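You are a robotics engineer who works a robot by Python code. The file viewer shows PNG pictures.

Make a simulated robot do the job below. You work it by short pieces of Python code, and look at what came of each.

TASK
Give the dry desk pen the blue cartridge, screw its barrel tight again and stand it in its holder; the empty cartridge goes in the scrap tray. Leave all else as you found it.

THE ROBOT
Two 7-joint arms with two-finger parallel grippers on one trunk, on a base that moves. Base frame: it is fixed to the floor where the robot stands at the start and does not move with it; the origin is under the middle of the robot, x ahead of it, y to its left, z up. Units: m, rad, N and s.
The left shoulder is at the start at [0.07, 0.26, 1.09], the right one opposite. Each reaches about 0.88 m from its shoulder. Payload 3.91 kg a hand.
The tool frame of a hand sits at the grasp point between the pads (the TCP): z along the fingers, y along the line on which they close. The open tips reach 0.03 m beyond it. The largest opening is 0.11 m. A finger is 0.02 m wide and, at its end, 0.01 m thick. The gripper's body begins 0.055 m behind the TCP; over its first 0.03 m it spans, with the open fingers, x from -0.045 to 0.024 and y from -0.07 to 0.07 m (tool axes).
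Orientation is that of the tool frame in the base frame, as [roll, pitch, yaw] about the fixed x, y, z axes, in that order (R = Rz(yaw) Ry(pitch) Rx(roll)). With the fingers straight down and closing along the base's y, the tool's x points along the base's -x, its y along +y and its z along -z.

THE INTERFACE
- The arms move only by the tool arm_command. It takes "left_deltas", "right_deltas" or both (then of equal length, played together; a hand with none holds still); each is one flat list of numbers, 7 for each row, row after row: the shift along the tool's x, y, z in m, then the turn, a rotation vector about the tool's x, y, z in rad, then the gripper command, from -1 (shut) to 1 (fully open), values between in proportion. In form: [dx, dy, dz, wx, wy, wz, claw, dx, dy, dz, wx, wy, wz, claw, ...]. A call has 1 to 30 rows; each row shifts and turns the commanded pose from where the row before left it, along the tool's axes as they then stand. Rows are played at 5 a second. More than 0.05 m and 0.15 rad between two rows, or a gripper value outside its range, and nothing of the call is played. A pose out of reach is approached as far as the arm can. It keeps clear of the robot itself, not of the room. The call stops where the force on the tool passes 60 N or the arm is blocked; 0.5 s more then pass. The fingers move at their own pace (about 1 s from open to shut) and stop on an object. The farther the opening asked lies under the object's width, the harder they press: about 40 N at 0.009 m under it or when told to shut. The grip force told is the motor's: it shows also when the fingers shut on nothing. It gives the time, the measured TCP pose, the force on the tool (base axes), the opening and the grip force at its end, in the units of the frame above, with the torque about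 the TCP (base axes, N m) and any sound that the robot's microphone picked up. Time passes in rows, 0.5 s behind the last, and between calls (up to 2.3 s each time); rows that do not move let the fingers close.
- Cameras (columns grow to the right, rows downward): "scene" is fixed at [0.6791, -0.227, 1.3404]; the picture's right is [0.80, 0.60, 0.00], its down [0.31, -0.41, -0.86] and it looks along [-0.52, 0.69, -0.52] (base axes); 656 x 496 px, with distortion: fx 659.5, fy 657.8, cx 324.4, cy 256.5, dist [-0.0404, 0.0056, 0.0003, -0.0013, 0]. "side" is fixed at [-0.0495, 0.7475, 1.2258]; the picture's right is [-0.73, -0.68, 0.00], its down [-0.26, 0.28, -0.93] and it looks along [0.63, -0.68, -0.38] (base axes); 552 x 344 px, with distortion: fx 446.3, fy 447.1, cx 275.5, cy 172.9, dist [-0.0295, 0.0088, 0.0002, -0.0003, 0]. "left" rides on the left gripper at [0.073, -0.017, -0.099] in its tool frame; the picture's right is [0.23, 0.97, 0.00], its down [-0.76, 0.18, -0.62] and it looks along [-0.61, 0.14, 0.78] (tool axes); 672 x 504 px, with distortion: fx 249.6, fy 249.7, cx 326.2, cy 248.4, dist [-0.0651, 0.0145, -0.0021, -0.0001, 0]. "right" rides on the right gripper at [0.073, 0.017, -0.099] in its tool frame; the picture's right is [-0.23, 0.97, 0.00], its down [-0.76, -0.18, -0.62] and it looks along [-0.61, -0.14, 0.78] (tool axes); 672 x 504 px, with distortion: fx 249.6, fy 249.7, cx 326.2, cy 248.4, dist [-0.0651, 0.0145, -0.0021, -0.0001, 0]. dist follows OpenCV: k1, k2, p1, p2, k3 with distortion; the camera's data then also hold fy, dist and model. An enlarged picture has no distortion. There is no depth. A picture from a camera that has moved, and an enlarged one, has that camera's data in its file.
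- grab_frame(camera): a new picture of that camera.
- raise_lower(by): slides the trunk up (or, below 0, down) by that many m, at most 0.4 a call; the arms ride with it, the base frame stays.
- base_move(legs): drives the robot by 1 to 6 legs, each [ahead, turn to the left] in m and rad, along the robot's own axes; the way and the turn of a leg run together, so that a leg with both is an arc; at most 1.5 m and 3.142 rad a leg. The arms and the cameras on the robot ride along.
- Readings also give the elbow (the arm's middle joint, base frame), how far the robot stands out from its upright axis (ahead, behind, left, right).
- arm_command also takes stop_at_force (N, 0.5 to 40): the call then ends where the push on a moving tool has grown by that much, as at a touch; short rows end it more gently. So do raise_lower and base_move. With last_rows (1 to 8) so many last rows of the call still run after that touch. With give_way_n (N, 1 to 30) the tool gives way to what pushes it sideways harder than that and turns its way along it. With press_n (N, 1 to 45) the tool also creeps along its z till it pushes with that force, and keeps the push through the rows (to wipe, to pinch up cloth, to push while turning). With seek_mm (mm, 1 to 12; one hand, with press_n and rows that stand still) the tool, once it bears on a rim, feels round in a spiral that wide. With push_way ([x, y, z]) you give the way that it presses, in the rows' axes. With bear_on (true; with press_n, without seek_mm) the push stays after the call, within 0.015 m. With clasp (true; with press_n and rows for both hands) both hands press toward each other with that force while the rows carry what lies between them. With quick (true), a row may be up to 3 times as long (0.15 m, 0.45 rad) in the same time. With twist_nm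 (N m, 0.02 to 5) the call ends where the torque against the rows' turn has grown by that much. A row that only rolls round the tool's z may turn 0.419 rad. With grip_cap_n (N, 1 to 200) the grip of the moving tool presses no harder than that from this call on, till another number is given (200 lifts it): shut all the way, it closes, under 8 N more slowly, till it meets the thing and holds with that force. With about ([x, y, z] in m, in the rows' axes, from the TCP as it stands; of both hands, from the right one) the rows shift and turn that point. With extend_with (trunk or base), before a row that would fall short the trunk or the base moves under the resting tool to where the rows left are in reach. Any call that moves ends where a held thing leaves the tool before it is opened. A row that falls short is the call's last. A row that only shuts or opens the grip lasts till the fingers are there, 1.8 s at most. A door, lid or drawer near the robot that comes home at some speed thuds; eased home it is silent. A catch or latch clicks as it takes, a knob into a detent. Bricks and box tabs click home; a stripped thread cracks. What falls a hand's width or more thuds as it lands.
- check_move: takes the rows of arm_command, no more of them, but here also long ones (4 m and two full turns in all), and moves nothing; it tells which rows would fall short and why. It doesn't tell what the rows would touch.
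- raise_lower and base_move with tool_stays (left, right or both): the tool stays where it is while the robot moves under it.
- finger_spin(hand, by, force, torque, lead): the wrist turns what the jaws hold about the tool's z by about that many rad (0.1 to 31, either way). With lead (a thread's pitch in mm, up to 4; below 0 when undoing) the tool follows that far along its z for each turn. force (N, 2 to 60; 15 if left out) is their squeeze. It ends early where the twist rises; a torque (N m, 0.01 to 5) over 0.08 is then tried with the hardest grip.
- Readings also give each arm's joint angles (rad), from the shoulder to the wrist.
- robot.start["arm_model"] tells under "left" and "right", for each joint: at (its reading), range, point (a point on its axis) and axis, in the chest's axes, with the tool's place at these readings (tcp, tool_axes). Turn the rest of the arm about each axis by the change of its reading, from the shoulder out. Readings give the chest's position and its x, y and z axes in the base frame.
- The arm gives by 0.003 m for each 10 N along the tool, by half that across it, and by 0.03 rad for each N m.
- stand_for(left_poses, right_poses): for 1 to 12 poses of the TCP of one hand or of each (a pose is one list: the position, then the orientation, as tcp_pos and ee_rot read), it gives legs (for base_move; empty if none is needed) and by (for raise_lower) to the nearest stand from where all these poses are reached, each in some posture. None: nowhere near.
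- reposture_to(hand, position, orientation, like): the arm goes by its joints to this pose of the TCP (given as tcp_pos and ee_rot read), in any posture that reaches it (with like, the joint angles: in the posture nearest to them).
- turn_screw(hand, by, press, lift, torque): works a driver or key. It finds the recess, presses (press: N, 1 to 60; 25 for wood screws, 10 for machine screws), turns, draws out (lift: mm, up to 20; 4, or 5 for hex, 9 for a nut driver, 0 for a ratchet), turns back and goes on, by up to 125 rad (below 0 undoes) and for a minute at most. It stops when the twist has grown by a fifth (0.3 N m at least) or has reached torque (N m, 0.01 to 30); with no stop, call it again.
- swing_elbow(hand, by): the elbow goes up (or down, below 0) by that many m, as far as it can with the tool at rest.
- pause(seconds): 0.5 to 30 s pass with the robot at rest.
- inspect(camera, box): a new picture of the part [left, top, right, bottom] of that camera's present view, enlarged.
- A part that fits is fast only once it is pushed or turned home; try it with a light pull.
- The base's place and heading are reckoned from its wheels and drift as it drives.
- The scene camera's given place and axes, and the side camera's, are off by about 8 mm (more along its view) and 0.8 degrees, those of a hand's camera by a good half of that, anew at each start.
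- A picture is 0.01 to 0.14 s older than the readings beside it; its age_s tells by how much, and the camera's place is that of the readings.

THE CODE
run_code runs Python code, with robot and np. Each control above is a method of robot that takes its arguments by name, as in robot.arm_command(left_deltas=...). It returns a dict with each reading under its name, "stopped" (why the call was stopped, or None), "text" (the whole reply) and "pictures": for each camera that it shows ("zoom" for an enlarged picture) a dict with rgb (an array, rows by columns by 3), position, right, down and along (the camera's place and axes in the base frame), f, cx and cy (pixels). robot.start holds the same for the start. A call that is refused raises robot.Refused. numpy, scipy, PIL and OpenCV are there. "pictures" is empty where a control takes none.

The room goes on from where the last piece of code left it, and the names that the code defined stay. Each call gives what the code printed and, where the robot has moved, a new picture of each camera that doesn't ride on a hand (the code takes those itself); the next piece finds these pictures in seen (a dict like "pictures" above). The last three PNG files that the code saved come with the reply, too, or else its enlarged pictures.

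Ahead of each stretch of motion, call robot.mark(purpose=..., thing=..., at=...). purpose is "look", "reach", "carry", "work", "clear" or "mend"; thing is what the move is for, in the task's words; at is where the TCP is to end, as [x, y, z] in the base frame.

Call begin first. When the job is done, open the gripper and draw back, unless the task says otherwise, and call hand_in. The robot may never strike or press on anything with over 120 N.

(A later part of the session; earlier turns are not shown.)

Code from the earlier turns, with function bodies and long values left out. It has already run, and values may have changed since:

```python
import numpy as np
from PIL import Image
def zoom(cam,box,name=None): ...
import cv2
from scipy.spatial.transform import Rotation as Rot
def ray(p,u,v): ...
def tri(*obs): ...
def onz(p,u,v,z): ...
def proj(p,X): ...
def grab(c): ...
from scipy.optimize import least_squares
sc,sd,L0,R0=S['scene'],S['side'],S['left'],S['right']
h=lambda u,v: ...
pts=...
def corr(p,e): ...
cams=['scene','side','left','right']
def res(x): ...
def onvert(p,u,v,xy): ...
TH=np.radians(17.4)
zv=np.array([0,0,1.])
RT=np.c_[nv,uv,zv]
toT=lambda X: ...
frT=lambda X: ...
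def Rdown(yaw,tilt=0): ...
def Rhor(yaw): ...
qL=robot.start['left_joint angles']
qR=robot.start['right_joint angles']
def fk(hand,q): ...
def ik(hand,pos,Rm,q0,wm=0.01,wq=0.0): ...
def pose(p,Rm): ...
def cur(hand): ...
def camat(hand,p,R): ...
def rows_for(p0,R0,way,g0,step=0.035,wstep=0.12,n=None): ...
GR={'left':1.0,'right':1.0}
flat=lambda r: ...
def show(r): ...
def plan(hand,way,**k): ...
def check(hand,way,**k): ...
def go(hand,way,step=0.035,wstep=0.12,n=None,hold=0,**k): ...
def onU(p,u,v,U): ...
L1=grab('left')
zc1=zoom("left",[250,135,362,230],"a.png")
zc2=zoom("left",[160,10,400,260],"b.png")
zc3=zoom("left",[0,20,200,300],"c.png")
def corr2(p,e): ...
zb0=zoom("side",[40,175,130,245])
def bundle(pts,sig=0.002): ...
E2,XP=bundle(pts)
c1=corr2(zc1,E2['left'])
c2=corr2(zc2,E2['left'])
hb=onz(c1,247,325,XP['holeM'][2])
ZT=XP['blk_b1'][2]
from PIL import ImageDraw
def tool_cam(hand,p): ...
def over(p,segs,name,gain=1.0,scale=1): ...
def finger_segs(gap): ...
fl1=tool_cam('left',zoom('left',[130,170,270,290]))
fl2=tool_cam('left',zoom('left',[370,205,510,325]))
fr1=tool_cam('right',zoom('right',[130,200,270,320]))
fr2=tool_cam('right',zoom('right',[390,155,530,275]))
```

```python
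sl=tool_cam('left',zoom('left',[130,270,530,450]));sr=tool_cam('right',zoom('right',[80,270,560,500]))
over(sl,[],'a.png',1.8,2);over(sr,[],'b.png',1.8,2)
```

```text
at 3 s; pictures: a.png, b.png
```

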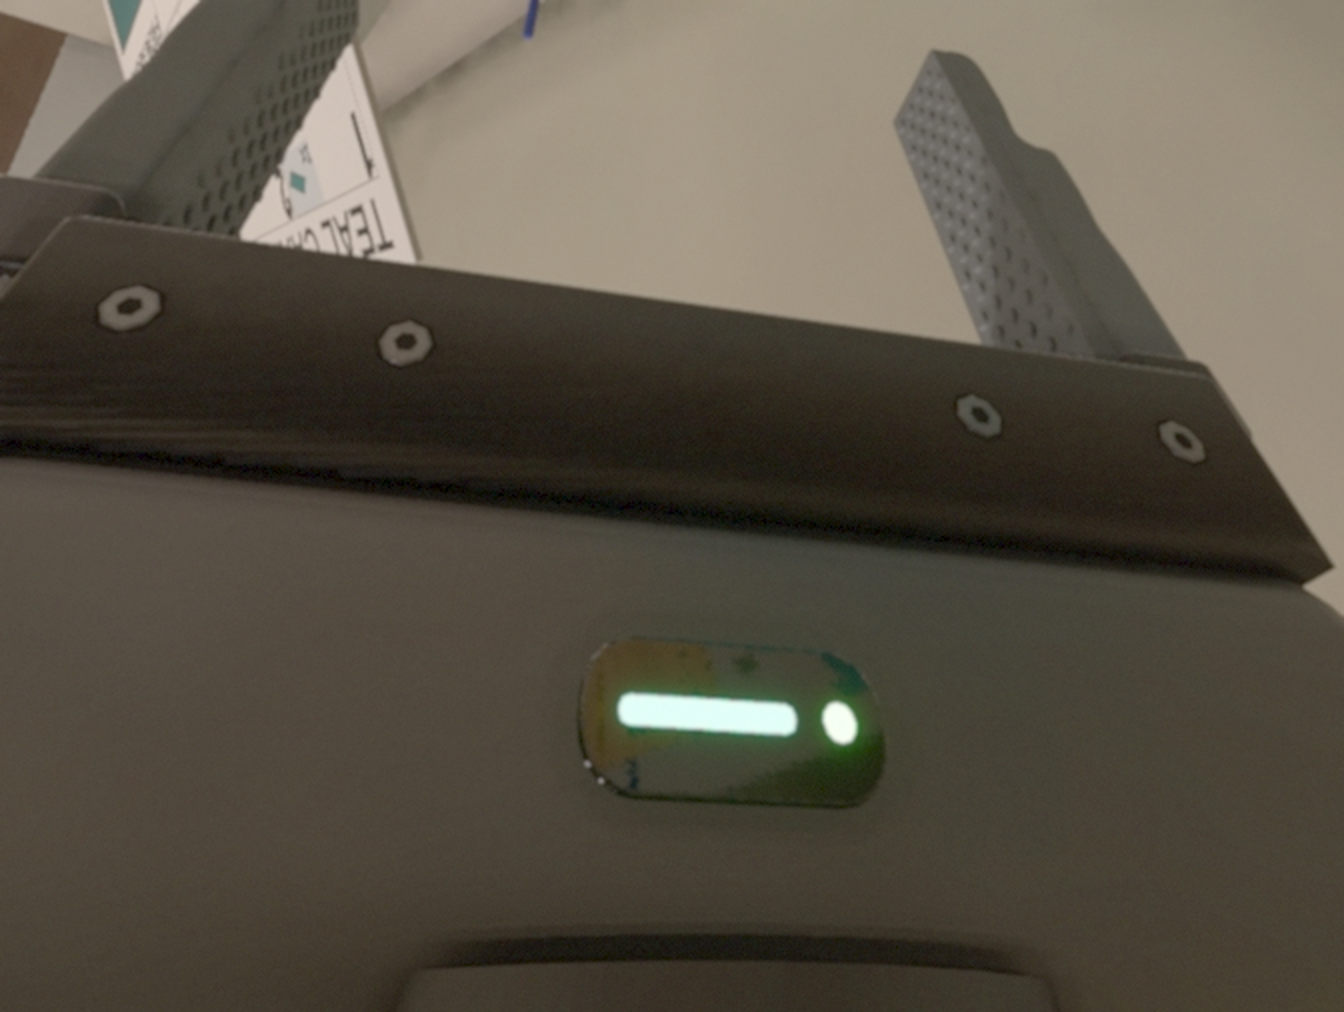

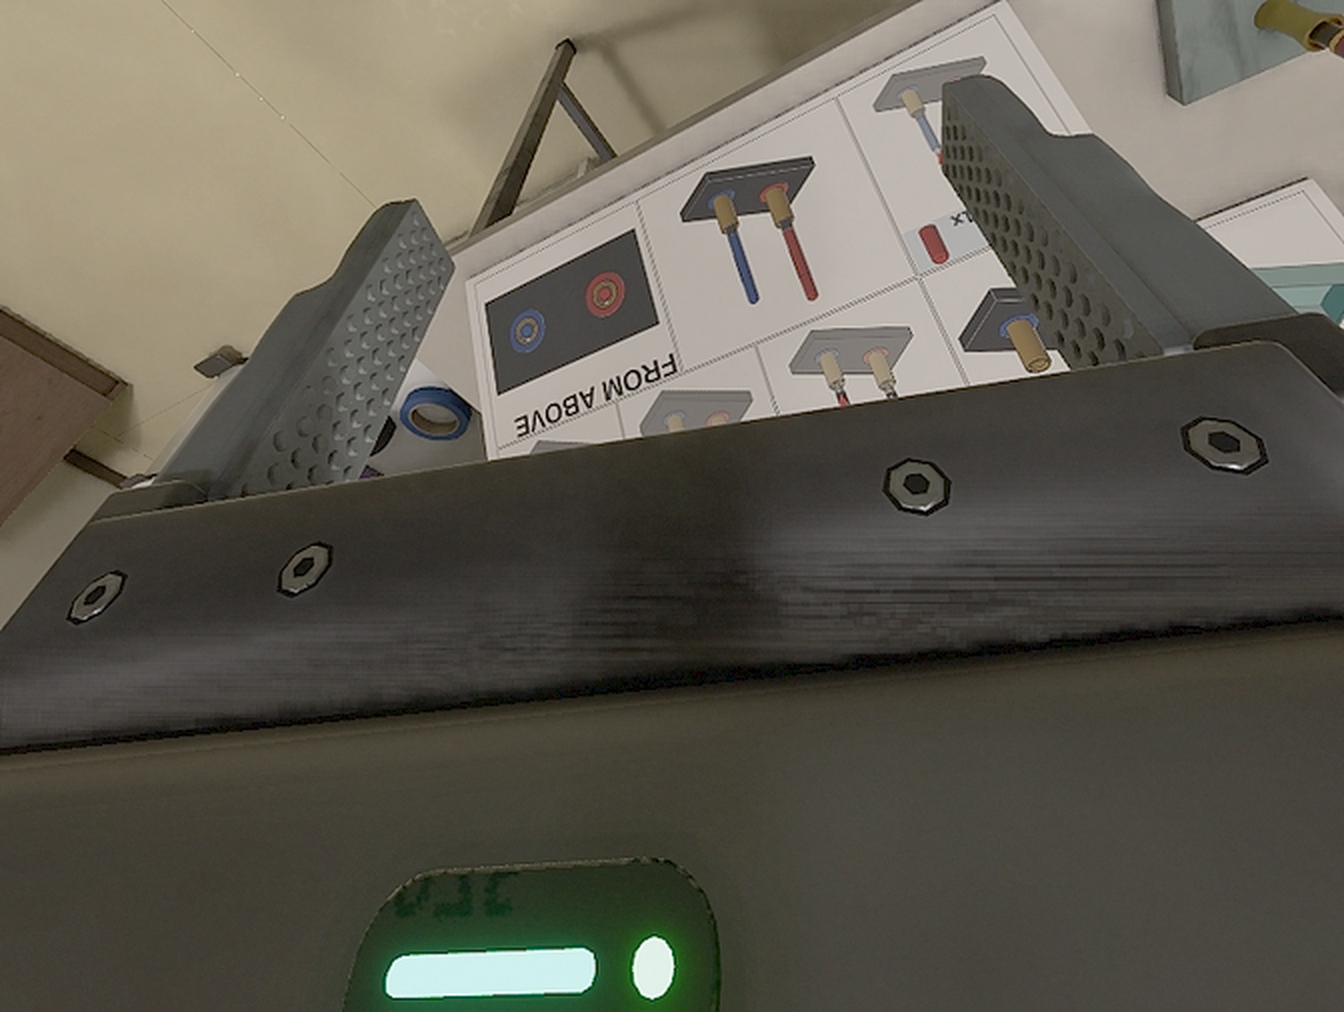

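```python
def nomcam(hand):
    s=-1 if hand=='left' else 1;a=np.arctan2(0.017,0.073)*s;rad=np.array([np.cos(a),np.sin(a),0]);t=np.radians(38.5)
    al=-np.sin(t)*rad+np.cos(t)*zv;ri=np.array([-np.sin(a),np.cos(a),0])
    return dict(position=np.array([0.073,0.017*s,-0.099]),right=ri,down=np.cross(al,ri),along=al)
print(nomcam('left'),nomcam('right'))
def as_tool(hand,p):return {**p,**nomcam(hand)}
GOBS=[('left',as_tool('left',fl1),('tip',1,-0.055),476,75),('left',as_tool('left',fl1),('tip',-1,-0.055),476,197),
('left',as_tool('left',fl2),('tip',1,0.055),213,74),('left',as_tool('left',fl2),('tip',-1,0.055),163,171),
('right',as_tool('right',fr1),('tip',1,-0.0551),439,73),('right',as_tool('right',fr1),('tip',-1,-0.0551),498,180),
('right',as_tool('right',fr2),('tip',1,0.0551),171,86),('right',as_tool('right',fr2),('tip',-1,0.0551),170,214)]
for hd,p,qq in(('left',sl,[(129,307),(405,343),(979,415),(1182,442),(840,722)]),('right',sr,[(96,597),(304,569),(916,486),(1223,445),(653,967)])):
    for key,q in zip([('s',0,-1),('s',1,-1),('s',1,1),('s',0,1),('led',)],qq):GOBS.append((hd,as_tool(hd,p),key,*h(*q)))
G0=np.array([0.009,0.03,0.018,-0.06,0.048,0.028,0.024,0.007,-0.093])
GS=np.array([0.001,0.0007,0.01,0.01,0.01,0.01,0.002,0.01,0.01])
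def gpt(g,k):
    if k[0]=='tip':return np.array([k[1]*g[0],k[2],g[1]])
    if k[0]=='s':return np.array([g[2],k[2]*g[4+k[1]],g[3]])
    return g[6:9]
def bundle(pts,sig=0.002,verbose=True):
    names=list(pts)
    X0=np.array([tri(*[o[1:] for o in pts[n]])[0] for n in names])
    def res(x):
        E=x[:24].reshape(4,6);g=x[24:33];X=x[33:].reshape(-1,3);r=[]
        for i,c in enumerate(cams):
            s=1 if i<2 else .6
            r+=list(E[i,:3]/(np.array([.005,.005,.012])*s))+list(E[i,3:]/(.008*s))
        r+=list((g-G0)/GS)
        for c,p,k,u,v in GOBS:r+=list((proj(corr2(p,E[cams.index(c)]),gpt(g,k))-[u,v])/p['f']/(0.002 if k[0]=='tip' else 0.0012))
        for j,n in enumerate(names):
            for c,p,u,v in pts[n]:
                q=corr2(p,E[cams.index(c)]);r+=list((proj(q,X[j])-[u,v])/p['f']/sig)
        return np.array(r)
    sol=least_squares(res,np.r_[np.zeros(24),G0,X0.ravel()],loss='soft_l1',x_scale=0.003)
    k=33+2*len(GOBS);print('grip',sol.x[24:33],sol.fun[33:k].round(1))
    for n in names:
        m=2*len(pts[n])
        if verbose:print(n,toT(sol.x[33+3*names.index(n):][:3]),np.abs(sol.fun[k:k+m]).max().round(1))
        k+=m
    return dict(zip(cams,sol.x[:24].reshape(4,6))),dict(zip(names,sol.x[33:].reshape(-1,3)))
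pts.pop('ring')
E2,XP=bundle(pts);print(E2)
```

```text
{'position': array([ 0.073, -0.017, -0.099]), 'right': array([0.2268, 0.9739, 0.    ]), 'down': array([-0.7622,  0.1775, -0.6225]), 'along': array([-0.6063,  0.1412,  0.7826])} {'position': array([ 0.073,  0.017, -0.099]), 'right': array([-0.2268,  0.9739,  0.    ]), 'down': array([-0.7622, -0.1775, -0.6225]), 'along': array([-0.6063, -0.1412,  0.7826])}
grip [ 0.0095  0.0256  0.0236 -0.0672  0.0453  0.0249  0.0252  0.0065 -0.0909] [ 0.9  0.2  1.6 -2.3 -0.1 -0.5  0.  -0.8 -0.6  0.2  0.7  0.2  0.2  0.3
 -0.1  3.2  0.3  0.6 -0.6 -0.3 -0.3  1.1  0.8  0.1 -0.2 -0.5 -0.4 -0.6
  0.4 -0.6  0.1  0.3 -0.3 -0.1  0.1  0.3]
pentop [0.5157 0.2051 0.9097] 0.9
h1 [0.4795 0.2545 0.7602] 1.1
h2 [0.4785 0.1563 0.7601] 0.3
h3 [0.5543 0.2532 0.759 ] 0.3
h4 [0.5527 0.1551 0.7606] 0.0
A_bl [0.4366 0.0756 0.744 ] 1.3
A_tl [0.585  0.0784 1.0074] 1.6
A_back [0.6277 0.0747 0.7455] 0.7
B_bl [0.6694 0.234  0.7478] 0.7
B_back [0.8612 0.2304 0.7453] 0.7
redbtn [0.6646 0.3441 0.7608] 1.0
bluebtn [0.6688 0.2894 0.7612] 2.3
sockR [0.4939 0.6699 0.8112] 0.2
sockB [0.5631 0.6721 0.809 ] 0.1
rack1 [0.6345 0.5369 0.7712] 1.7
rack2 [0.6385 0.7321 0.7743] 0.9
leadB [0.7054 0.709  0.8407] 0.2
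blk_b1 [0.9016 0.1795 0.7436] 0.0
blk_t1 [0.903  0.1774 0.7665] 0.1
blk_t2 [0.9399 0.18   0.7689] 0.3
holeR [0.9201 0.1606 0.7698] 0.2
holeM [0.9193 0.1109 0.7704] 0.0
redtop [0.921  0.1599 0.8232] 0.1
gusB [0.8487 0.1493 0.7472] 0.4
gusA [ 0.6153 -0.0057  0.7491] 1.7
bluetip [0.7992 0.2938 0.7591] 3.6
redtip [0.7957 0.3495 0.7615] 3.9
{'scene': array([-0.0045, -0.0035,  0.0194, -0.0002, -0.0019, -0.    ]), 'side': array([-0.0035,  0.0066,  0.0007, -0.0041,  0.0034,  0.0025]), 'left': array([ 0.0016,  0.0002, -0.0085,  0.0043, -0.001 ,  0.0104]), 'right': array([0.0023, 0.0017, 0.007 , 0.0015, 0.0038, 0.0033])}
at 3 s; pictures: none, as the robot has not moved
```

```python
G0=np.array([0.0095,0.026,0.0236,-0.067,0.045,0.025,0.025,0.0065,-0.091]);GS[1]=0.002
pts['bluetip'].pop(1);pts['redtip'].pop(1)
E2,XP=bundle(pts,verbose=False);print(E2)
for n in('pentop','h1','h2','h3','h4','A_bl','A_tl','B_bl','B_back','blk_b1','holeR','holeM','redtop','gusB'):print(n,toT(XP[n]))
ZT=XP['blk_b1'][2]
def uncorr(q,e):
    p=dict(q);R=Rot.from_rotvec(e[3:]).as_matrix().T;p['position']=q['position']-e[:3]
    for k in('right','down','along'):p[k]=R@q[k]
    return p
cL0=corr2(L0,E2['left']);csc=corr2(sc,E2['scene']);csd=corr2(sd,E2['side']);c1=corr2(zc1,E2['left']);c2=corr2(zc2,E2['left']);c3=corr2(zc3,E2['left'])
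print('skirting floor edge',[toT(onz(cL0,*h(*q),0)) for q in[(1150,424),(1262,508)]])
for zz in(0.06,0.08,0.1):print('skirting top',zz,[toT(onz(cL0,*h(*q),zz)) for q in[(1137,447),(1248,530)]])
print('back edge',[toT(onz(c1,*q,ZT)) for q in[(672,92),(500,215),(80,503)]],[toT(onz(csd,*h(*q),ZT)) for q in [(0,517),(120,452)]])
print('blue',toT(onz(c1,247,325,XP['holeM'][2])),toT(onz(c1,226,443,XP['redtop'][2])))
print('B top left',onU(csd,*h(120,250),0.233),'gusset A apex',onU(c3,64,358,-0.006))
over(L0,[],'a.png',1.8,2)
zz=zoom('scene',[590,190,656,250]);over(zz,[],'b.png',2.2)
```

```text
grip [ 0.0095  0.0243  0.0235 -0.0685  0.0452  0.0248  0.025   0.0065 -0.0921] [ 0.3  0.1  1.  -2.3 -0.3 -0.3 -0.2 -0.6 -0.8  0.2  0.4  0.2  0.4  0.3
  0.1  3.1  0.2  0.5 -0.4 -0.4 -0.2  1.1  0.6  0.  -0.1 -0.4 -0.5 -0.5
  0.5 -0.6  0.2  0.3 -0.4 -0.1  0.1  0.2]
{'scene': array([-0.0038, -0.004 ,  0.0186,  0.0006, -0.0028,  0.0001]), 'side': array([-0.0026,  0.0035, -0.0005, -0.007 ,  0.0022,  0.0029]), 'left': array([ 0.0015,  0.0012, -0.0093,  0.0064,  0.0006,  0.0102]), 'right': array([0.0023, 0.0027, 0.0062, 0.003 , 0.0041, 0.003 ])}
pentop [0.5157 0.2054 0.9107]
h1 [0.4792 0.2549 0.7612]
h2 [0.4784 0.1567 0.7609]
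h3 [0.554  0.2537 0.76  ]
h4 [0.5526 0.1555 0.7614]
A_bl [0.4365 0.0759 0.7448]
A_tl [0.5853 0.0786 1.0081]
B_bl [0.6692 0.2346 0.7484]
B_back [0.8611 0.2314 0.7458]
blk_b1 [0.901  0.1813 0.7448]
holeR [0.9196 0.1623 0.7709]
holeM [0.919  0.1125 0.7712]
redtop [0.9206 0.1615 0.8241]
gusB [0.8484 0.1508 0.7482]
skirting floor edge [array([1.2212, 1.678 , 0.    ]), array([1.5791, 2.2443, 0.    ])]
skirting top 0.06 [array([1.2528, 1.61  , 0.06  ]), array([1.6131, 2.164 , 0.06  ])]
skirting top 0.08 [array([1.2381, 1.5867, 0.08  ]), array([1.5917, 2.1305, 0.08  ])]
skirting top 0.1 [array([1.2235, 1.5634, 0.1   ]), array([1.5704, 2.097 , 0.1   ])]
back edge [array([0.9631, 0.2469, 0.7448]), array([0.9645, 0.1603, 0.7448]), array([ 0.9632, -0.2245,  0.7448])] [array([0.9669, 0.3068, 0.7448]), array([0.9667, 0.1665, 0.7448])]
blue [0.918  0.062  0.7712] [0.9189 0.0616 0.8241]
B top left [0.8184 0.233  1.0091] gusset A apex [ 0.5563 -0.006   0.9502]
at 3 s; pictures: a.png, b.png
```

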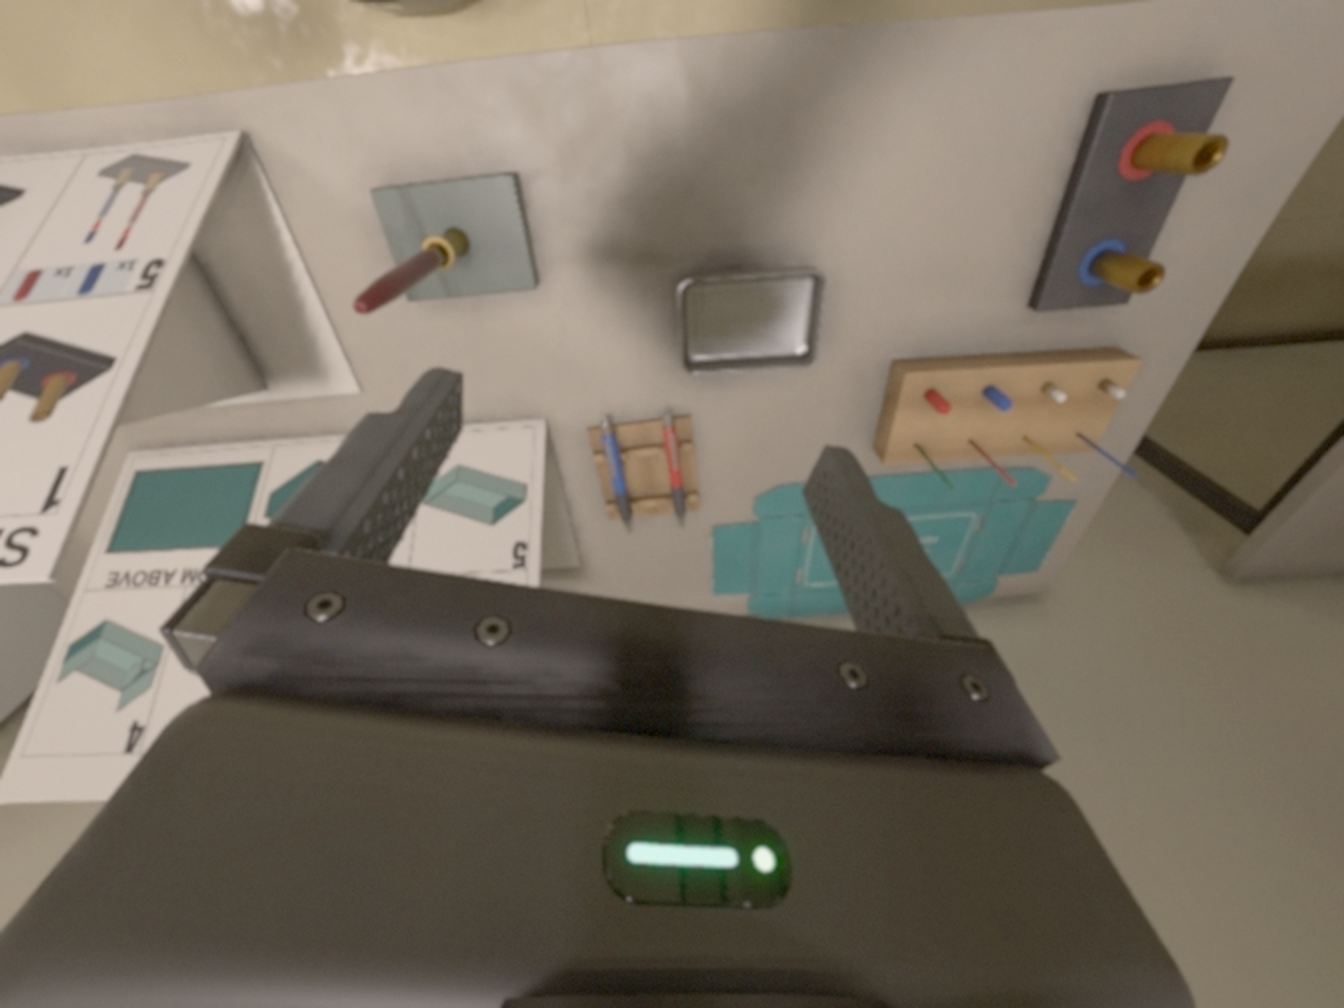

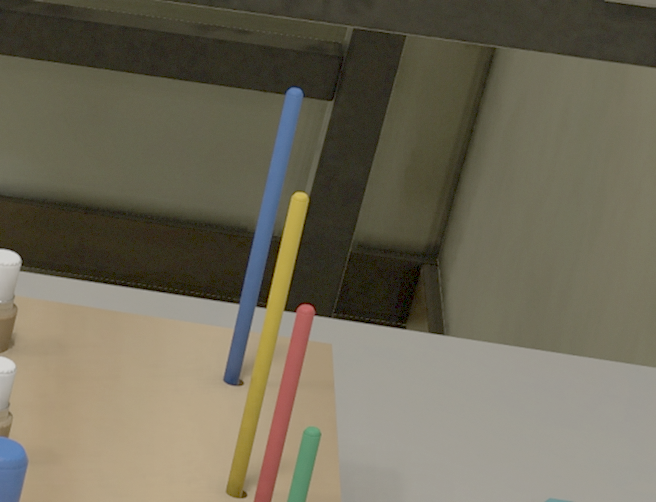

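```python
cz=corr2(zz,E2['scene'])
fw=[toT(onz(csc,*h(560,350),0)),toT(onz(csc,*h(910,402),0))];print(fw)
for U_ in(2.30,2.34):print(onU(cz,438,262,U_),onU(cz,495,47,U_),onU(cz,420,262,U_))
def boxpts(x0,x1,y0,y1,z0,z1,n=3):
    return np.array([(x,y,z) for x in np.linspace(x0,x1,n) for y in np.linspace(y0,y1,n+2) for z in np.linspace(z0,z1,n)])
def handpts(hand,gap):
    c=nomcam(hand);B=np.c_[c['right'],c['down'],c['along']]
    cam=c['position']+boxpts(-.014,.014,-.014,.014,-.032,0)@B.T
    ring=np.array([(0.039*np.cos(a),0.039*np.sin(a),z) for a in np.linspace(0,6.28,16) for z in(-0.115,-0.145)])
    g=gap/2
    return np.r_[cam,ring,boxpts(-.024,.024,-.058,.058,-.105,-.06),boxpts(-.046,-.024,-.017,.017,-.105,-.062),boxpts(-.011,.011,-g-.016,g+.016,-.06,0.0),boxpts(-.01,.01,-g-.01,g+.01,0,0.026)]
def armspheres(P,A):
    s=[(P[5]+A[5]*t,0.047) for t in(-0.018,0,0.018)]
    s+=[(P[5]+(P[4]-P[5])*t,0.043) for t in(0.5,1)]
    s+=[(P[4]+(P[3]-P[4])*t,0.05) for t in np.linspace(0.15,1,6)]
    s+=[(P[3]+(P[1]-P[3])*t,0.06) for t in np.linspace(0.2,1,5)]
    return np.array([x[0] for x in s]),np.array([x[1] for x in s])
def d_sign(Q,N0,U0):
    a=np.array([N0,0.746]);b=np.array([N0+0.150,1.009]);d=b-a
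    t=np.clip(((Q[:,[0,2]]-a)@d)/(d@d),0,1);e=np.linalg.norm(Q[:,[0,2]]-a-t[:,None]*d,axis=1)
    du=np.maximum(0,np.maximum(Q[:,1]-U0,U0-0.442-Q[:,1]));out=np.hypot(e,du)-0.003
    for Ug in(U0-0.084,U0-0.358):
        a2=np.array([N0+0.18,0.746]);b2=np.array([N0+0.12,0.95]);n2=np.array([b2[1]-a2[1],a2[0]-b2[0]]);n2/=np.linalg.norm(n2)
        n1=np.array([-d[1],d[0]])/np.linalg.norm(d)
        e2=np.maximum(0,np.maximum((Q[:,[0,2]]-a2)@n2,(Q[:,[0,2]]-a)@n1));e2=np.maximum(e2,Q[:,2]-0.95)
        out=np.minimum(out,np.hypot(e2,Q[:,1]-Ug)-0.002)
    return out
WALL=0.975
def clear_pts(X,r=0):
    Q=X@RT
    return dict(B=(d_sign(Q,0.669,0.234)-r).min(),A=(d_sign(Q,0.4365,0.077)-r).min(),wall=(WALL-Q[:,0]-r).min())
def RdT(yawT,tilt,roll=0):return Rdown(TH+yawT,tilt)@Rot.from_euler('x',roll).as_matrix()
BL=frT((0.919,0.062,0.831))
for hand in('left','right'):
  for yw in(-0.9,-0.6,-0.3,0,0.3,0.6,0.9):
    o=[]
    for tl in(0,0.07,0.14,0.21):
        Rm=RdT(yw,tl);X=BL+handpts(hand,0.03)@Rm.T;c=clear_pts(X);j6=BL-0.19*Rm[:,2];c6=clear_pts(j6[None],0.05)
        o.append(f"{c['B']*1e3:.0f}/{c['wall']*1e3:.0f} j6 {c6['B']*1e3:.0f}/{c6['wall']*1e3:.0f}")
    print(hand,yw,o)
```

```text
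[array([-0.6544,  2.3572,  0.    ]), array([ 0.2162,  2.3563, -0.    ])]
[0.9818 2.3    0.0583] [0.9807 2.3    0.1771] [0.9737 2.3    0.0569]
[0.9878 2.34   0.0394] [0.9868 2.34   0.16  ] [0.9797 2.34   0.038 ]
left -0.9 ['35/-4 j6 48/6', '35/-2 j6 39/14', '29/1 j6 31/22', '21/4 j6 23/31']
left -0.6 ['25/3 j6 48/6', '23/7 j6 37/17', '21/11 j6 26/28', '21/14 j6 15/39']
left -0.3 ['22/7 j6 48/6', '19/11 j6 35/19', '17/16 j6 22/31', '16/20 j6 10/44']
left 0 ['23/10 j6 48/6', '20/14 j6 34/19', '17/19 j6 21/33', '16/24 j6 8/46']
left 0.3 ['29/7 j6 48/6', '27/11 j6 35/19', '25/16 j6 22/31', '24/20 j6 10/44']
left 0.6 ['44/3 j6 48/6', '42/7 j6 37/17', '41/11 j6 26/28', '40/14 j6 15/39']
left 0.9 ['64/-4 j6 48/6', '62/-2 j6 39/14', '58/1 j6 31/22', '55/4 j6 23/31']
right -0.9 ['64/-4 j6 48/6', '60/-2 j6 39/14', '54/1 j6 31/22', '49/4 j6 23/31']
right -0.6 ['44/3 j6 48/6', '38/7 j6 37/17', '29/11 j6 26/28', '20/14 j6 15/39']
right -0.3 ['29/7 j6 48/6', '27/11 j6 35/19', '25/16 j6 22/31', '21/20 j6 10/44']
right 0 ['23/10 j6 48/6', '20/14 j6 34/19', '17/19 j6 21/33', '16/24 j6 8/46']
right 0.3 ['22/7 j6 48/6', '19/11 j6 35/19', '17/16 j6 22/31', '16/20 j6 10/44']
right 0.6 ['25/3 j6 48/6', '23/7 j6 37/17', '21/11 j6 26/28', '21/14 j6 15/39']
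right 0.9 ['35/-4 j6 48/6', '35/-2 j6 39/14', '35/1 j6 31/22', '35/4 j6 23/31']
at 3 s; pictures: none, as the robot has not moved
```

```python
def Rz(a):return Rot.from_euler('z',a).as_matrix()
def ikw(hand,base,p,Rm,q0,**k):
    C=np.array([base[0],base[1],base[3]]);B=Rz(base[2])
    q,err,mg,P=ik(hand,B.T@(np.array(p)-C),B.T@Rm,q0,**k);_,_,P,A=fk(hand,q)
    X,r=armspheres(P@B.T+C,A@B.T);return q,err,mg,clear_pts(X,r),P@B.T+C
qLb=[2.0,0.3,-1.0,1.2,-0.8,0.6,0.5]
print(fk('left',qLb)[2])
import time;t0=time.time()
for hand,q0,yw,stands in(('left',qL,0.6,[(N,U,hd) for N in(0.2,0.28) for U in(-0.25,-0.1) for hd in(-0.3,-0.55,-0.8)]),
                         ('right',qR,-0.6,[(N,U,hd) for N in(0.2,0.26,0.32) for U in(0.15,0.3,0.42) for hd in(0,0.3)])):
    for N,U,hd in stands:
        b=frT((N,U,0));o=[]
        for zc in(1.09,1.2):
            q,err,mg,c,P=ikw(hand,(b[0],b[1],TH+hd,zc),BL,RdT(yw,0.07),q0)
            o.append(f"{'ok' if err<1e-3 else 'NO'} mg{mg:.2f} B{c['B']*1e3:.0f} w{c['wall']*1e3:.0f} q{q.round(1)}")
        print(hand,N,U,hd,o)
print(time.time()-t0)
```

```text
[[0.0699 0.1875 0.0001]
 [0.0699 0.2599 0.0001]
 [0.1686 0.2935 0.0452]
 [0.3987 0.3467 0.169 ]
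 [0.4971 0.2152 0.3359]
 [0.5417 0.1519 0.3347]
 [0.5427 0.0971 0.3292]]
left 0.2 -0.25 -0.3 ['NO mg0.00 B27 w9 q[-1.2  2.4  0.6  1.3 -1.   0.4  3. ]', 'NO mg0.00 B24 w47 q[-1.2  2.3  0.4  1.4 -0.7  0.3  3. ]']
left 0.2 -0.25 -0.55 ['ok mg0.04 B27 w7 q[-0.9  2.   0.5  1.5 -1.1  0.3  3. ]', 'NO mg0.00 B24 w14 q[-1.2  2.   0.4  1.4 -0.8  0.2  3. ]']
left 0.2 -0.25 -0.8 ['ok mg0.12 B26 w6 q[ 0.3  1.8 -0.7  1.6 -1.2  0.2  2.9]', 'ok mg0.20 B25 w5 q[ 1.1  1.6 -1.6  1.4 -1.1  0.   2.8]']
left 0.2 -0.1 -0.3 ['NO mg0.00 B46 w10 q[-1.2  2.6  0.8  1.3 -1.1  0.5  3. ]', 'NO mg0.00 B66 w33 q[-1.2  2.5  0.6  1.4 -0.8  0.4  3. ]']
left 0.2 -0.1 -0.55 ['NO mg0.00 B62 w-21 q[-1.2  2.2  0.8  1.3 -1.3  0.3  3. ]', 'NO mg0.00 B49 w8 q[-1.2  2.1  0.6  1.5 -0.9  0.2  3. ]']
left 0.2 -0.1 -0.8 ['NO mg0.00 B44 w-16 q[-1.1  1.7  1.   1.5 -1.5  0.   3. ]', 'NO mg0.00 B33 w3 q[ 0.6  1.3 -0.7  1.5 -1.5 -0.3  3. ]']
left 0.28 -0.25 -0.3 ['NO mg0.00 B39 w-2 q[-1.2  2.2  0.9  1.6 -1.2  0.2  3. ]', 'NO mg0.00 B30 w18 q[-1.2  2.2  0.5  1.6 -0.8  0.2  3. ]']
left 0.28 -0.25 -0.55 ['NO mg0.00 B34 w2 q[-1.   1.7  0.9  1.8 -1.5  0.   3. ]', 'ok mg0.01 B28 w8 q[ 1.3  1.4 -1.6  1.7 -1.2 -0.1  3. ]']
left 0.28 -0.25 -0.8 ['ok mg0.00 B28 w8 q[ 1.1  1.9 -1.3  1.9 -1.4  0.   3. ]', 'ok mg0.07 B27 w7 q[ 1.4  1.8 -1.9  1.8 -1.1 -0.1  2.9]']
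left 0.28 -0.1 -0.3 ['NO mg0.00 B96 w-47 q[-1.2  2.5  0.8  1.4 -1.2  0.5  3. ]', 'NO mg0.00 B69 w0 q[-1.2  2.4  0.6  1.6 -0.8  0.3  3. ]']
left 0.28 -0.1 -0.55 ['NO mg0.00 B81 w-52 q[-1.2  2.   1.   1.6 -1.4  0.2  3. ]', 'NO mg0.00 B55 w-10 q[-1.2  2.   0.6  1.7 -0.9  0.1  3. ]']
left 0.28 -0.1 -0.8 ['NO mg0.00 B37 w-39 q[ 1.   1.6 -1.1  1.8 -1.5  0.1  3. ]', 'NO mg0.00 B31 w-15 q[-0.2  1.3  0.1  1.7 -1.5 -0.3  3. ]']
right 0.2 0.15 0 ['NO mg0.00 B10 w30 q[ 1.8 -0.2 -2.6  0.6 -0.9  0.8 -3. ]', 'NO mg0.00 B6 w39 q[ 1.5 -0.2 -2.6  0.5 -0.8  0.7 -3. ]']
right 0.2 0.15 0.3 ['ok mg0.07 B33 w13 q[ 1.9  0.3 -2.4  1.1 -1.   0.5 -2.9]', 'ok mg0.06 B33 w13 q[ 1.7  0.3 -2.4  1.  -0.9  0.4 -2.9]']
right 0.2 0.3 0 ['NO mg0.00 B5 w37 q[ 1.9  0.1 -2.6  1.  -0.8  0.6 -3. ]', 'NO mg0.00 B3 w40 q[ 1.7  0.1 -2.6  0.9 -0.7  0.5 -3. ]']
right 0.2 0.3 0.3 ['NO mg0.00 B21 w22 q[ 2.   0.6 -2.6  1.4 -0.9  0.4 -3. ]', 'NO mg0.00 B25 w18 q[ 1.8  0.5 -2.6  1.2 -0.7  0.3 -3. ]']
right 0.2 0.42 0 ['NO mg0.00 B-22 w61 q[ 1.9  0.3 -2.6  1.2 -0.8  0.5 -3. ]', 'NO mg0.00 B-19 w59 q[ 1.7  0.3 -2.6  1.  -0.7  0.4 -3. ]']
right 0.2 0.42 0.3 ['NO mg0.00 B-12 w50 q[ 2.1  0.8 -2.6  1.5 -1.   0.2 -3. ]', 'NO mg0.00 B-2 w41 q[ 1.8  0.7 -2.6  1.3 -0.8  0.2 -3. ]']
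right 0.26 0.15 0 ['ok mg0.11 B33 w14 q[ 1.9 -0.1 -2.4  1.  -0.9  0.6 -2.9]', 'ok mg0.07 B33 w13 q[ 1.6 -0.1 -2.4  0.8 -0.9  0.5 -2.9]']
right 0.26 0.15 0.3 ['ok mg0.22 B36 w16 q[ 1.9  0.4 -2.2  1.5 -1.1  0.3 -2.8]', 'ok mg0.17 B35 w15 q[ 1.7  0.4 -2.2  1.4 -1.   0.1 -2.8]']
right 0.26 0.3 0 ['ok mg0.00 B32 w12 q[ 1.9  0.2 -2.5  1.2 -0.8  0.5 -3. ]', 'ok mg0.00 B32 w12 q[ 1.7  0.2 -2.5  1.1 -0.7  0.4 -3. ]']
right 0.26 0.3 0.3 ['ok mg0.00 B32 w12 q[ 2.   0.7 -2.4  1.6 -1.1  0.2 -3. ]', 'ok mg0.00 B32 w12 q[ 1.8  0.7 -2.4  1.5 -0.9  0.1 -3. ]']
right 0.26 0.42 0 ['NO mg0.00 B2 w39 q[ 2.   0.4 -2.6  1.4 -0.8  0.4 -3. ]', 'NO mg0.00 B4 w37 q[ 1.8  0.4 -2.6  1.3 -0.7  0.3 -3. ]']
right 0.26 0.42 0.3 ['NO mg0.00 B4 w36 q[ 2.1  0.9 -2.6  1.7 -1.   0.2 -3. ]', 'NO mg0.00 B11 w29 q[ 1.9  0.8 -2.6  1.5 -0.8  0.1 -3. ]']
right 0.32 0.15 0 ['ok mg0.24 B36 w16 q[ 1.9  0.  -2.2  1.4 -1.   0.4 -2.8]', 'ok mg0.19 B35 w15 q[ 1.7 -0.  -2.3  1.2 -1.   0.2 -2.8]']
right 0.32 0.15 0.3 ['ok mg0.33 B39 w19 q[ 1.9  0.5 -2.2  1.7 -1.1  0.2 -2.6]', 'ok mg0.32 B37 w17 q[ 1.7  0.5 -2.1  1.6 -1.1 -0.  -2.7]']
right 0.32 0.3 0 ['ok mg0.05 B33 w13 q[ 1.9  0.3 -2.3  1.5 -1.   0.3 -3. ]', 'ok mg0.02 B32 w12 q[ 1.7  0.3 -2.3  1.4 -0.9  0.2 -3. ]']
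right 0.32 0.3 0.3 ['ok mg0.12 B34 w14 q[ 2.   0.9 -2.2  1.9 -1.2  0.1 -2.9]', 'ok mg0.06 B33 w13 q[ 1.7  0.8 -2.2  1.7 -1.1 -0.1 -2.9]']
right 0.32 0.42 0 ['NO mg0.00 B19 w24 q[ 2.1  0.5 -2.6  1.6 -0.8  0.3 -3. ]', 'NO mg0.00 B20 w23 q[ 1.8  0.4 -2.6  1.5 -0.7  0.2 -3. ]']
right 0.32 0.42 0.3 ['NO mg0.00 B17 w25 q[ 2.2  1.  -2.6  1.9 -1.1  0.1 -3. ]', 'NO mg0.00 B21 w21 q[ 1.9  0.9 -2.6  1.8 -0.9 -0.  -3. ]']
2.5718181133270264
at 3 s; pictures: none, as the robot has not moved
```

```python
B1=(0,0,0,1.09)
for W in[(0.38,0.30,0.90),(0.38,0.24,0.90),(0.42,0.32,0.92),(0.40,0.28,0.96),(0.36,0.36,0.90),(0.43,0.35,0.90),(0.43,0.35,0.95)]:
    W=np.array(W);o=[]
    for dz in(0.07,0.17):
        q,err,mg,c,P=ikw('left',B1,W+[0,0,dz],Rdown(0),qL);o.append(f"T{'ok' if err<1e-3 else 'NO'} {mg:.2f} {q.round(1)}")
    print(W,toT(W),o)
    for yh in(0.7,1.0,1.3,1.57):
        q,err,mg,c,P=ikw('right',B1,W,Rhor(yh),[2.0,-0.1,-1.3,1.5,-0.5,0.3,-1.0]);Rm=Rhor(yh)
        ch=clear_pts(W+handpts('right',0.04)@Rm.T)
        print('   H',yh,'ok' if err<1e-3 else 'NO',round(mg,2),q.round(1),'armA',round(c['A'],3),'handA',round(ch['A'],3),'elbow',P[3].round(2))
```

```text
[0.38 0.3  0.9 ] [0.4523 0.1726 0.9   ] ['TNO 0.00 [-0.5  2.6  0.5  2.4 -0.8  0.4  3. ]', 'Tok 0.05 [-0.4  2.4  0.9  2.2 -1.2  0.7  3. ]']
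   H 0.7 NO 0.0 [ 0.7 -0.4 -1.8  1.6  1.2 -0.8 -3. ] armA 0.152 handA 0.074 elbow [ 0.29 -0.08  0.84]
   H 1.0 ok 0.16 [ 0.9 -0.2 -1.8  1.7  0.8 -0.8 -2.5] armA 0.129 handA 0.057 elbow [ 0.36 -0.14  0.87]
   H 1.3 ok 0.29 [ 1.  -0.1 -1.7  1.7  0.3 -0.5 -2.2] armA 0.101 handA 0.036 elbow [ 0.38 -0.19  0.88]
   H 1.57 ok 0.33 [ 1.1 -0.1 -1.6  1.6  0.  -0.1 -2.1] armA 0.062 handA 0.021 elbow [ 0.4 -0.2  0.9]
[0.38 0.24 0.9 ] [0.4344 0.1154 0.9   ] ['TNO 0.00 [-1.   2.4  1.4  2.3 -1.5  0.5  3. ]', 'TNO 0.00 [-0.7  2.5  1.3  2.2 -1.5  0.7  3. ]']
   H 0.7 NO 0.0 [ 1.2 -0.4 -1.7  1.9 -1.5 -1.9 -0.2] armA 0.142 handA 0.044 elbow [ 0.39 -0.08  0.98]
   H 1.0 ok 0.29 [ 1.  -0.1 -1.9  1.9  0.9 -0.8 -2.6] armA 0.129 handA 0.048 elbow [ 0.37 -0.19  0.87]
   H 1.3 ok 0.44 [ 1.   0.  -1.7  1.9  0.3 -0.5 -2.3] armA 0.116 handA 0.047 elbow [ 0.39 -0.25  0.88]
   H 1.57 ok 0.48 [ 1.   0.1 -1.6  1.8  0.  -0.2 -2.1] armA 0.077 handA 0.031 elbow [ 0.4  -0.26  0.9 ]
[0.42 0.32 0.92] [0.4965 0.1798 0.92  ] ['Tok 0.11 [-0.6  2.4  0.8  2.2 -1.2  0.5  2.9]', 'Tok 0.09 [-0.4  2.5  0.8  2.1 -1.3  0.8  2.7]']
   H 0.7 NO 0.0 [ 0.8 -0.4 -1.7  1.5  1.  -0.8 -2.9] armA 0.13 handA 0.054 elbow [ 0.3  -0.08  0.85]
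   H 1.0 ok 0.15 [ 1.  -0.3 -1.8  1.6  0.6 -0.8 -2.3] armA 0.109 handA 0.033 elbow [ 0.37 -0.14  0.9 ]
   H 1.3 ok 0.25 [ 1.1 -0.2 -1.6  1.6  0.2 -0.4 -2.1] armA 0.073 handA 0.016 elbow [ 0.39 -0.17  0.91]
   H 1.57 ok 0.27 [ 1.1 -0.1 -1.6  1.5  0.  -0.  -2. ] armA 0.032 handA -0.002 elbow [ 0.41 -0.18  0.93]
[0.4  0.28 0.96] [0.4654 0.1476 0.96  ] ['TNO 0.00 [-0.8  2.4  1.3  2.2 -1.5  0.6  3. ]', 'Tok 0.02 [-0.4  2.5  0.9  2.  -1.3  0.9  2.8]']
   H 0.7 NO 0.0 [ 1.7 -0.4 -2.   1.9 -0.1 -1.5 -1. ] armA 0.18 handA 0.067 elbow [ 0.41 -0.09  1.12]
   H 1.0 ok 0.21 [ 1.1 -0.2 -1.8  1.8  0.7 -0.9 -2.4] armA 0.128 handA 0.067 elbow [ 0.4  -0.16  0.93]
   H 1.3 ok 0.34 [ 1.1 -0.1 -1.6  1.8  0.2 -0.6 -2.1] armA 0.115 handA 0.052 elbow [ 0.41 -0.21  0.93]
   H 1.57 ok 0.38 [ 1.2 -0.  -1.6  1.7 -0.  -0.2 -2. ] armA 0.078 handA 0.034 elbow [ 0.42 -0.22  0.95]
[0.36 0.36 0.9 ] [0.4512 0.2359 0.9   ] ['Tok 0.10 [-0.4  2.3  0.6  2.4 -1.1  0.4  2.9]', 'Tok 0.20 [-0.2  2.4  0.6  2.3 -1.2  0.7  2.8]']
   H 0.7 NO 0.0 [ 0.6 -0.4 -1.7  1.5  0.9 -0.6 -3. ] armA 0.146 handA 0.112 elbow [ 0.25 -0.08  0.81]
   H 1.0 ok 0.01 [ 0.9 -0.4 -1.8  1.5  0.7 -0.7 -2.5] armA 0.138 handA 0.093 elbow [ 0.32 -0.09  0.86]
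   H 1.3 ok 0.13 [ 0.9 -0.3 -1.7  1.6  0.3 -0.5 -2.3] armA 0.102 handA 0.068 elbow [ 0.35 -0.13  0.88]
   H 1.57 ok 0.16 [ 1.  -0.2 -1.6  1.5  0.  -0.1 -2.1] armA 0.063 handA 0.049 elbow [ 0.38 -0.14  0.9 ]
[0.43 0.35 0.9 ] [0.515  0.2054 0.9   ] ['Tok 0.20 [-0.6  2.4  0.7  2.2 -1.1  0.4  2.8]', 'Tok 0.12 [-0.4  2.4  0.7  2.  -1.2  0.7  2.7]']
   H 0.7 NO 0.0 [ 0.8 -0.4 -1.7  1.4  0.9 -0.8 -2.7] armA 0.104 handA 0.054 elbow [ 0.31 -0.08  0.85]
   H 1.0 ok 0.08 [ 1.  -0.3 -1.7  1.4  0.5 -0.7 -2.3] armA 0.084 handA 0.033 elbow [ 0.35 -0.11  0.89]
   H 1.3 ok 0.17 [ 1.  -0.2 -1.6  1.4  0.2 -0.3 -2.1] armA 0.047 handA 0.006 elbow [ 0.38 -0.14  0.9 ]
   H 1.57 ok 0.18 [ 1.1 -0.2 -1.6  1.3  0.   0.  -2. ] armA 0.006 handA 0.005 elbow [ 0.39 -0.15  0.92]
[0.43 0.35 0.95] [0.515  0.2054 0.95  ] ['Tok 0.17 [-0.5  2.4  0.7  2.1 -1.2  0.6  2.7]', 'Tok 0.05 [-0.3  2.5  0.7  1.9 -1.3  0.8  2.6]']
   H 0.7 NO 0.0 [ 1.  -0.4 -1.7  1.5  0.9 -0.9 -2.6] armA 0.123 handA 0.069 elbow [ 0.35 -0.08  0.91]
   H 1.0 ok 0.07 [ 1.1 -0.3 -1.7  1.5  0.5 -0.8 -2.2] armA 0.107 handA 0.051 elbow [ 0.38 -0.11  0.93]
   H 1.3 ok 0.17 [ 1.1 -0.2 -1.6  1.5  0.2 -0.4 -2. ] armA 0.07 handA 0.027 elbow [ 0.4  -0.14  0.94]
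   H 1.57 ok 0.19 [ 1.2 -0.2 -1.6  1.4  0.  -0.  -1.9] armA 0.029 handA 0.008 elbow [ 0.41 -0.15  0.96]
at 3 s; pictures: none, as the robot has not moved
```

```python
gcmd=lambda gap:float(np.clip(gap/0.11*2-1,-1,1))
def poses_of(hand,rows):
    p,R=cur(hand);o=[]
    for r in rows:p=p+R@r[:3];R=R@Rot.from_rotvec(r[3:6]).as_matrix();o.append((p,R,(r[6]+1)/2*0.11))
    return o
def sweep(hand,rows):
    m={}
    for p,R,g in poses_of(hand,rows):
        X=p+handpts(hand,g)@R.T;c=clear_pts(X);c6=clear_pts((p-0.19*R[:,2])[None],0.05);c['table']=X[:,2].min()-ZT
        for k in c:m[k]=min(m.get(k,9),c[k],c6.get(k,9))
    return {k:round(float(v),3) for k,v in m.items()}
def plan2(wl,wr,**k):
    n=max(len(plan('left',wl,**k)),len(plan('right',wr,**k)));k['n']=n
    return plan('left',wl,**k),plan('right',wr,**k)
def check2(wl,wr,**k):
    a,b=plan2(wl,wr,**k);print(len(a),robot.check_move(left_deltas=flat(a),right_deltas=flat(b))['text'],sweep('left',a),sweep('right',b))
def go2(wl,wr,kw={},**k):
    a,b=plan2(wl,wr,**k);r=robot.arm_command(left_deltas=flat(a),right_deltas=flat(b),**kw);GR['left']=wl[-1][2];GR['right']=wr[-1][2];return show(r)
W=np.array([0.37,0.36,0.92]);YH=1.25;RH=Rhor(YH);YT=-0.7;RTT=Rdown(YT)
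pen=XP['pentop'].copy();print(pen)
Ph=np.array([pen[0],pen[1],0.96]);Pw=W-0.13*RH[:,2]
wl=[(Ph,RTT,gcmd(0.04))];wr=[(Pw,RH,gcmd(0.04))]
check2(wl,wr,wstep=0.14)
print(Rot.from_matrix(cur('right')[1].T@RH).as_rotvec())
```

```text
[0.4307 0.3502 0.9107]
18 every row is in reach {'B': 0.094, 'A': 0.097, 'wall': 0.137, 'table': 0.189} {'B': 0.291, 'A': 0.102, 'wall': 0.551, 'table': 0.129}
[-1.4428  1.0411  1.4397]
at 3 s; pictures: scene, side
```

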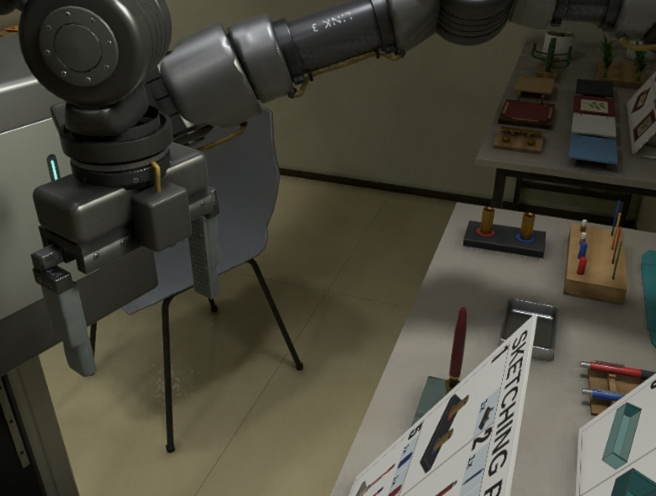

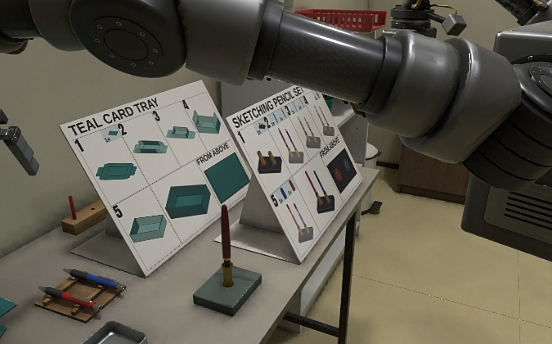

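```python
robot.mark(purpose="reach",thing="desk pen",at=[float(pen[0]),float(pen[1]),0.871])
r=go2(wl,wr,wstep=0.14);print(r['right_elbow'],r['left_elbow'],r['chest position'])
L2=grab('left');R2=grab('right')
Image.fromarray(L2['rgb']).save('a.png');Image.fromarray(R2['rgb']).save('b.png')
```

```text
t 6.7 stopped: None
left [0.43, 0.3518, 0.9579] [3.136, 0.005, 2.441] F [-0.5, 0.3, 0.4] T [0.0, 0.01, -0.01] gap 0.0398 0.1 q [-0.614, 2.402, 0.62, 2.173, -1.031, 0.419, 2.094]
right [0.3296, 0.2377, 0.9214] [1.316, -1.564, 3.073] F [1.0, 1.0, -0.7] T [-0.01, 0.01, 0.02] gap 0.0401 0.0 q [0.606, -0.023, -1.386, 2.063, 0.108, -0.691, -2.625]
  > left joints allow a turn about the tool's z of: [5.061, -0.873]
  > right joints allow a turn about the tool's z of: [2.094, -0.524]
[0.2892, -0.2223, 0.7816] [0.2586, 0.4983, 1.3146] [0.0, 0.0013, 1.0902]
at 7 s; pictures: scene, side, a.png, b.png
```

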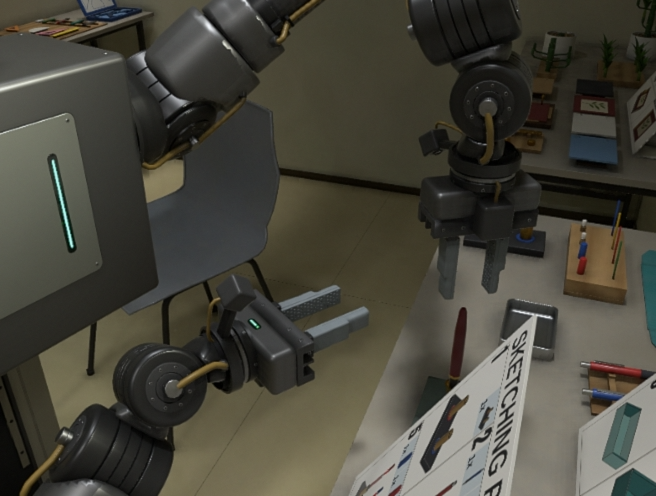

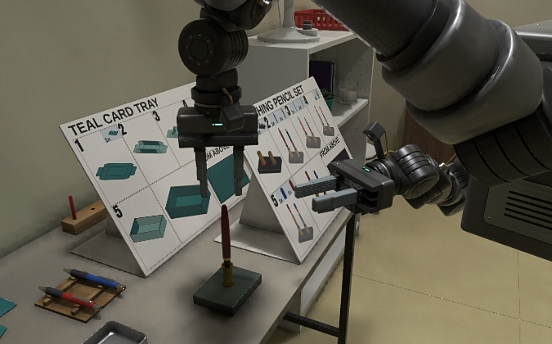

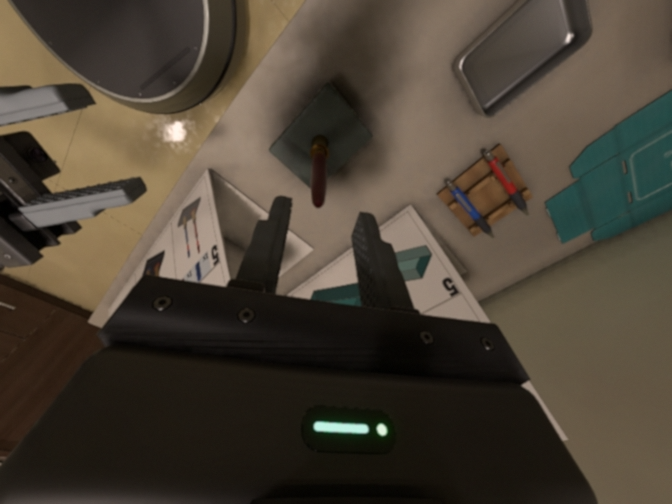

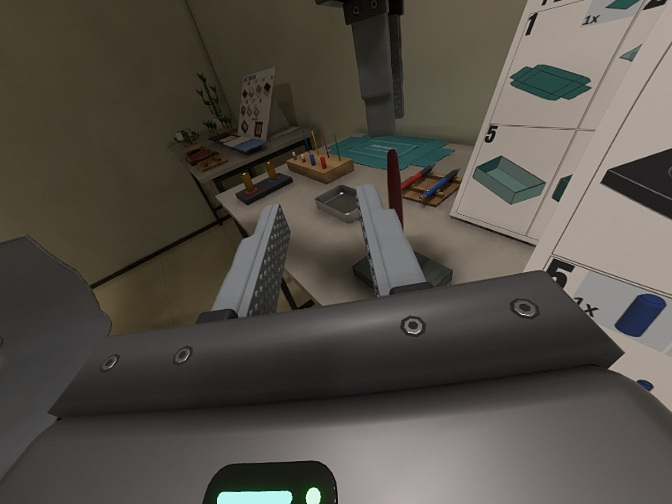

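```python
pl2=zoom('left',[245,70,400,240]);pr2=zoom('right',[340,90,450,230]);ps2=zoom('side',[180,170,280,320])
over(pl2,[],'a.png',1.6,2);over(pr2,[],'b.png',1.6,2);over(ps2,[],'c.png',1.6,2)
```

```text
at 7 s; pictures: a.png, b.png, c.png
```

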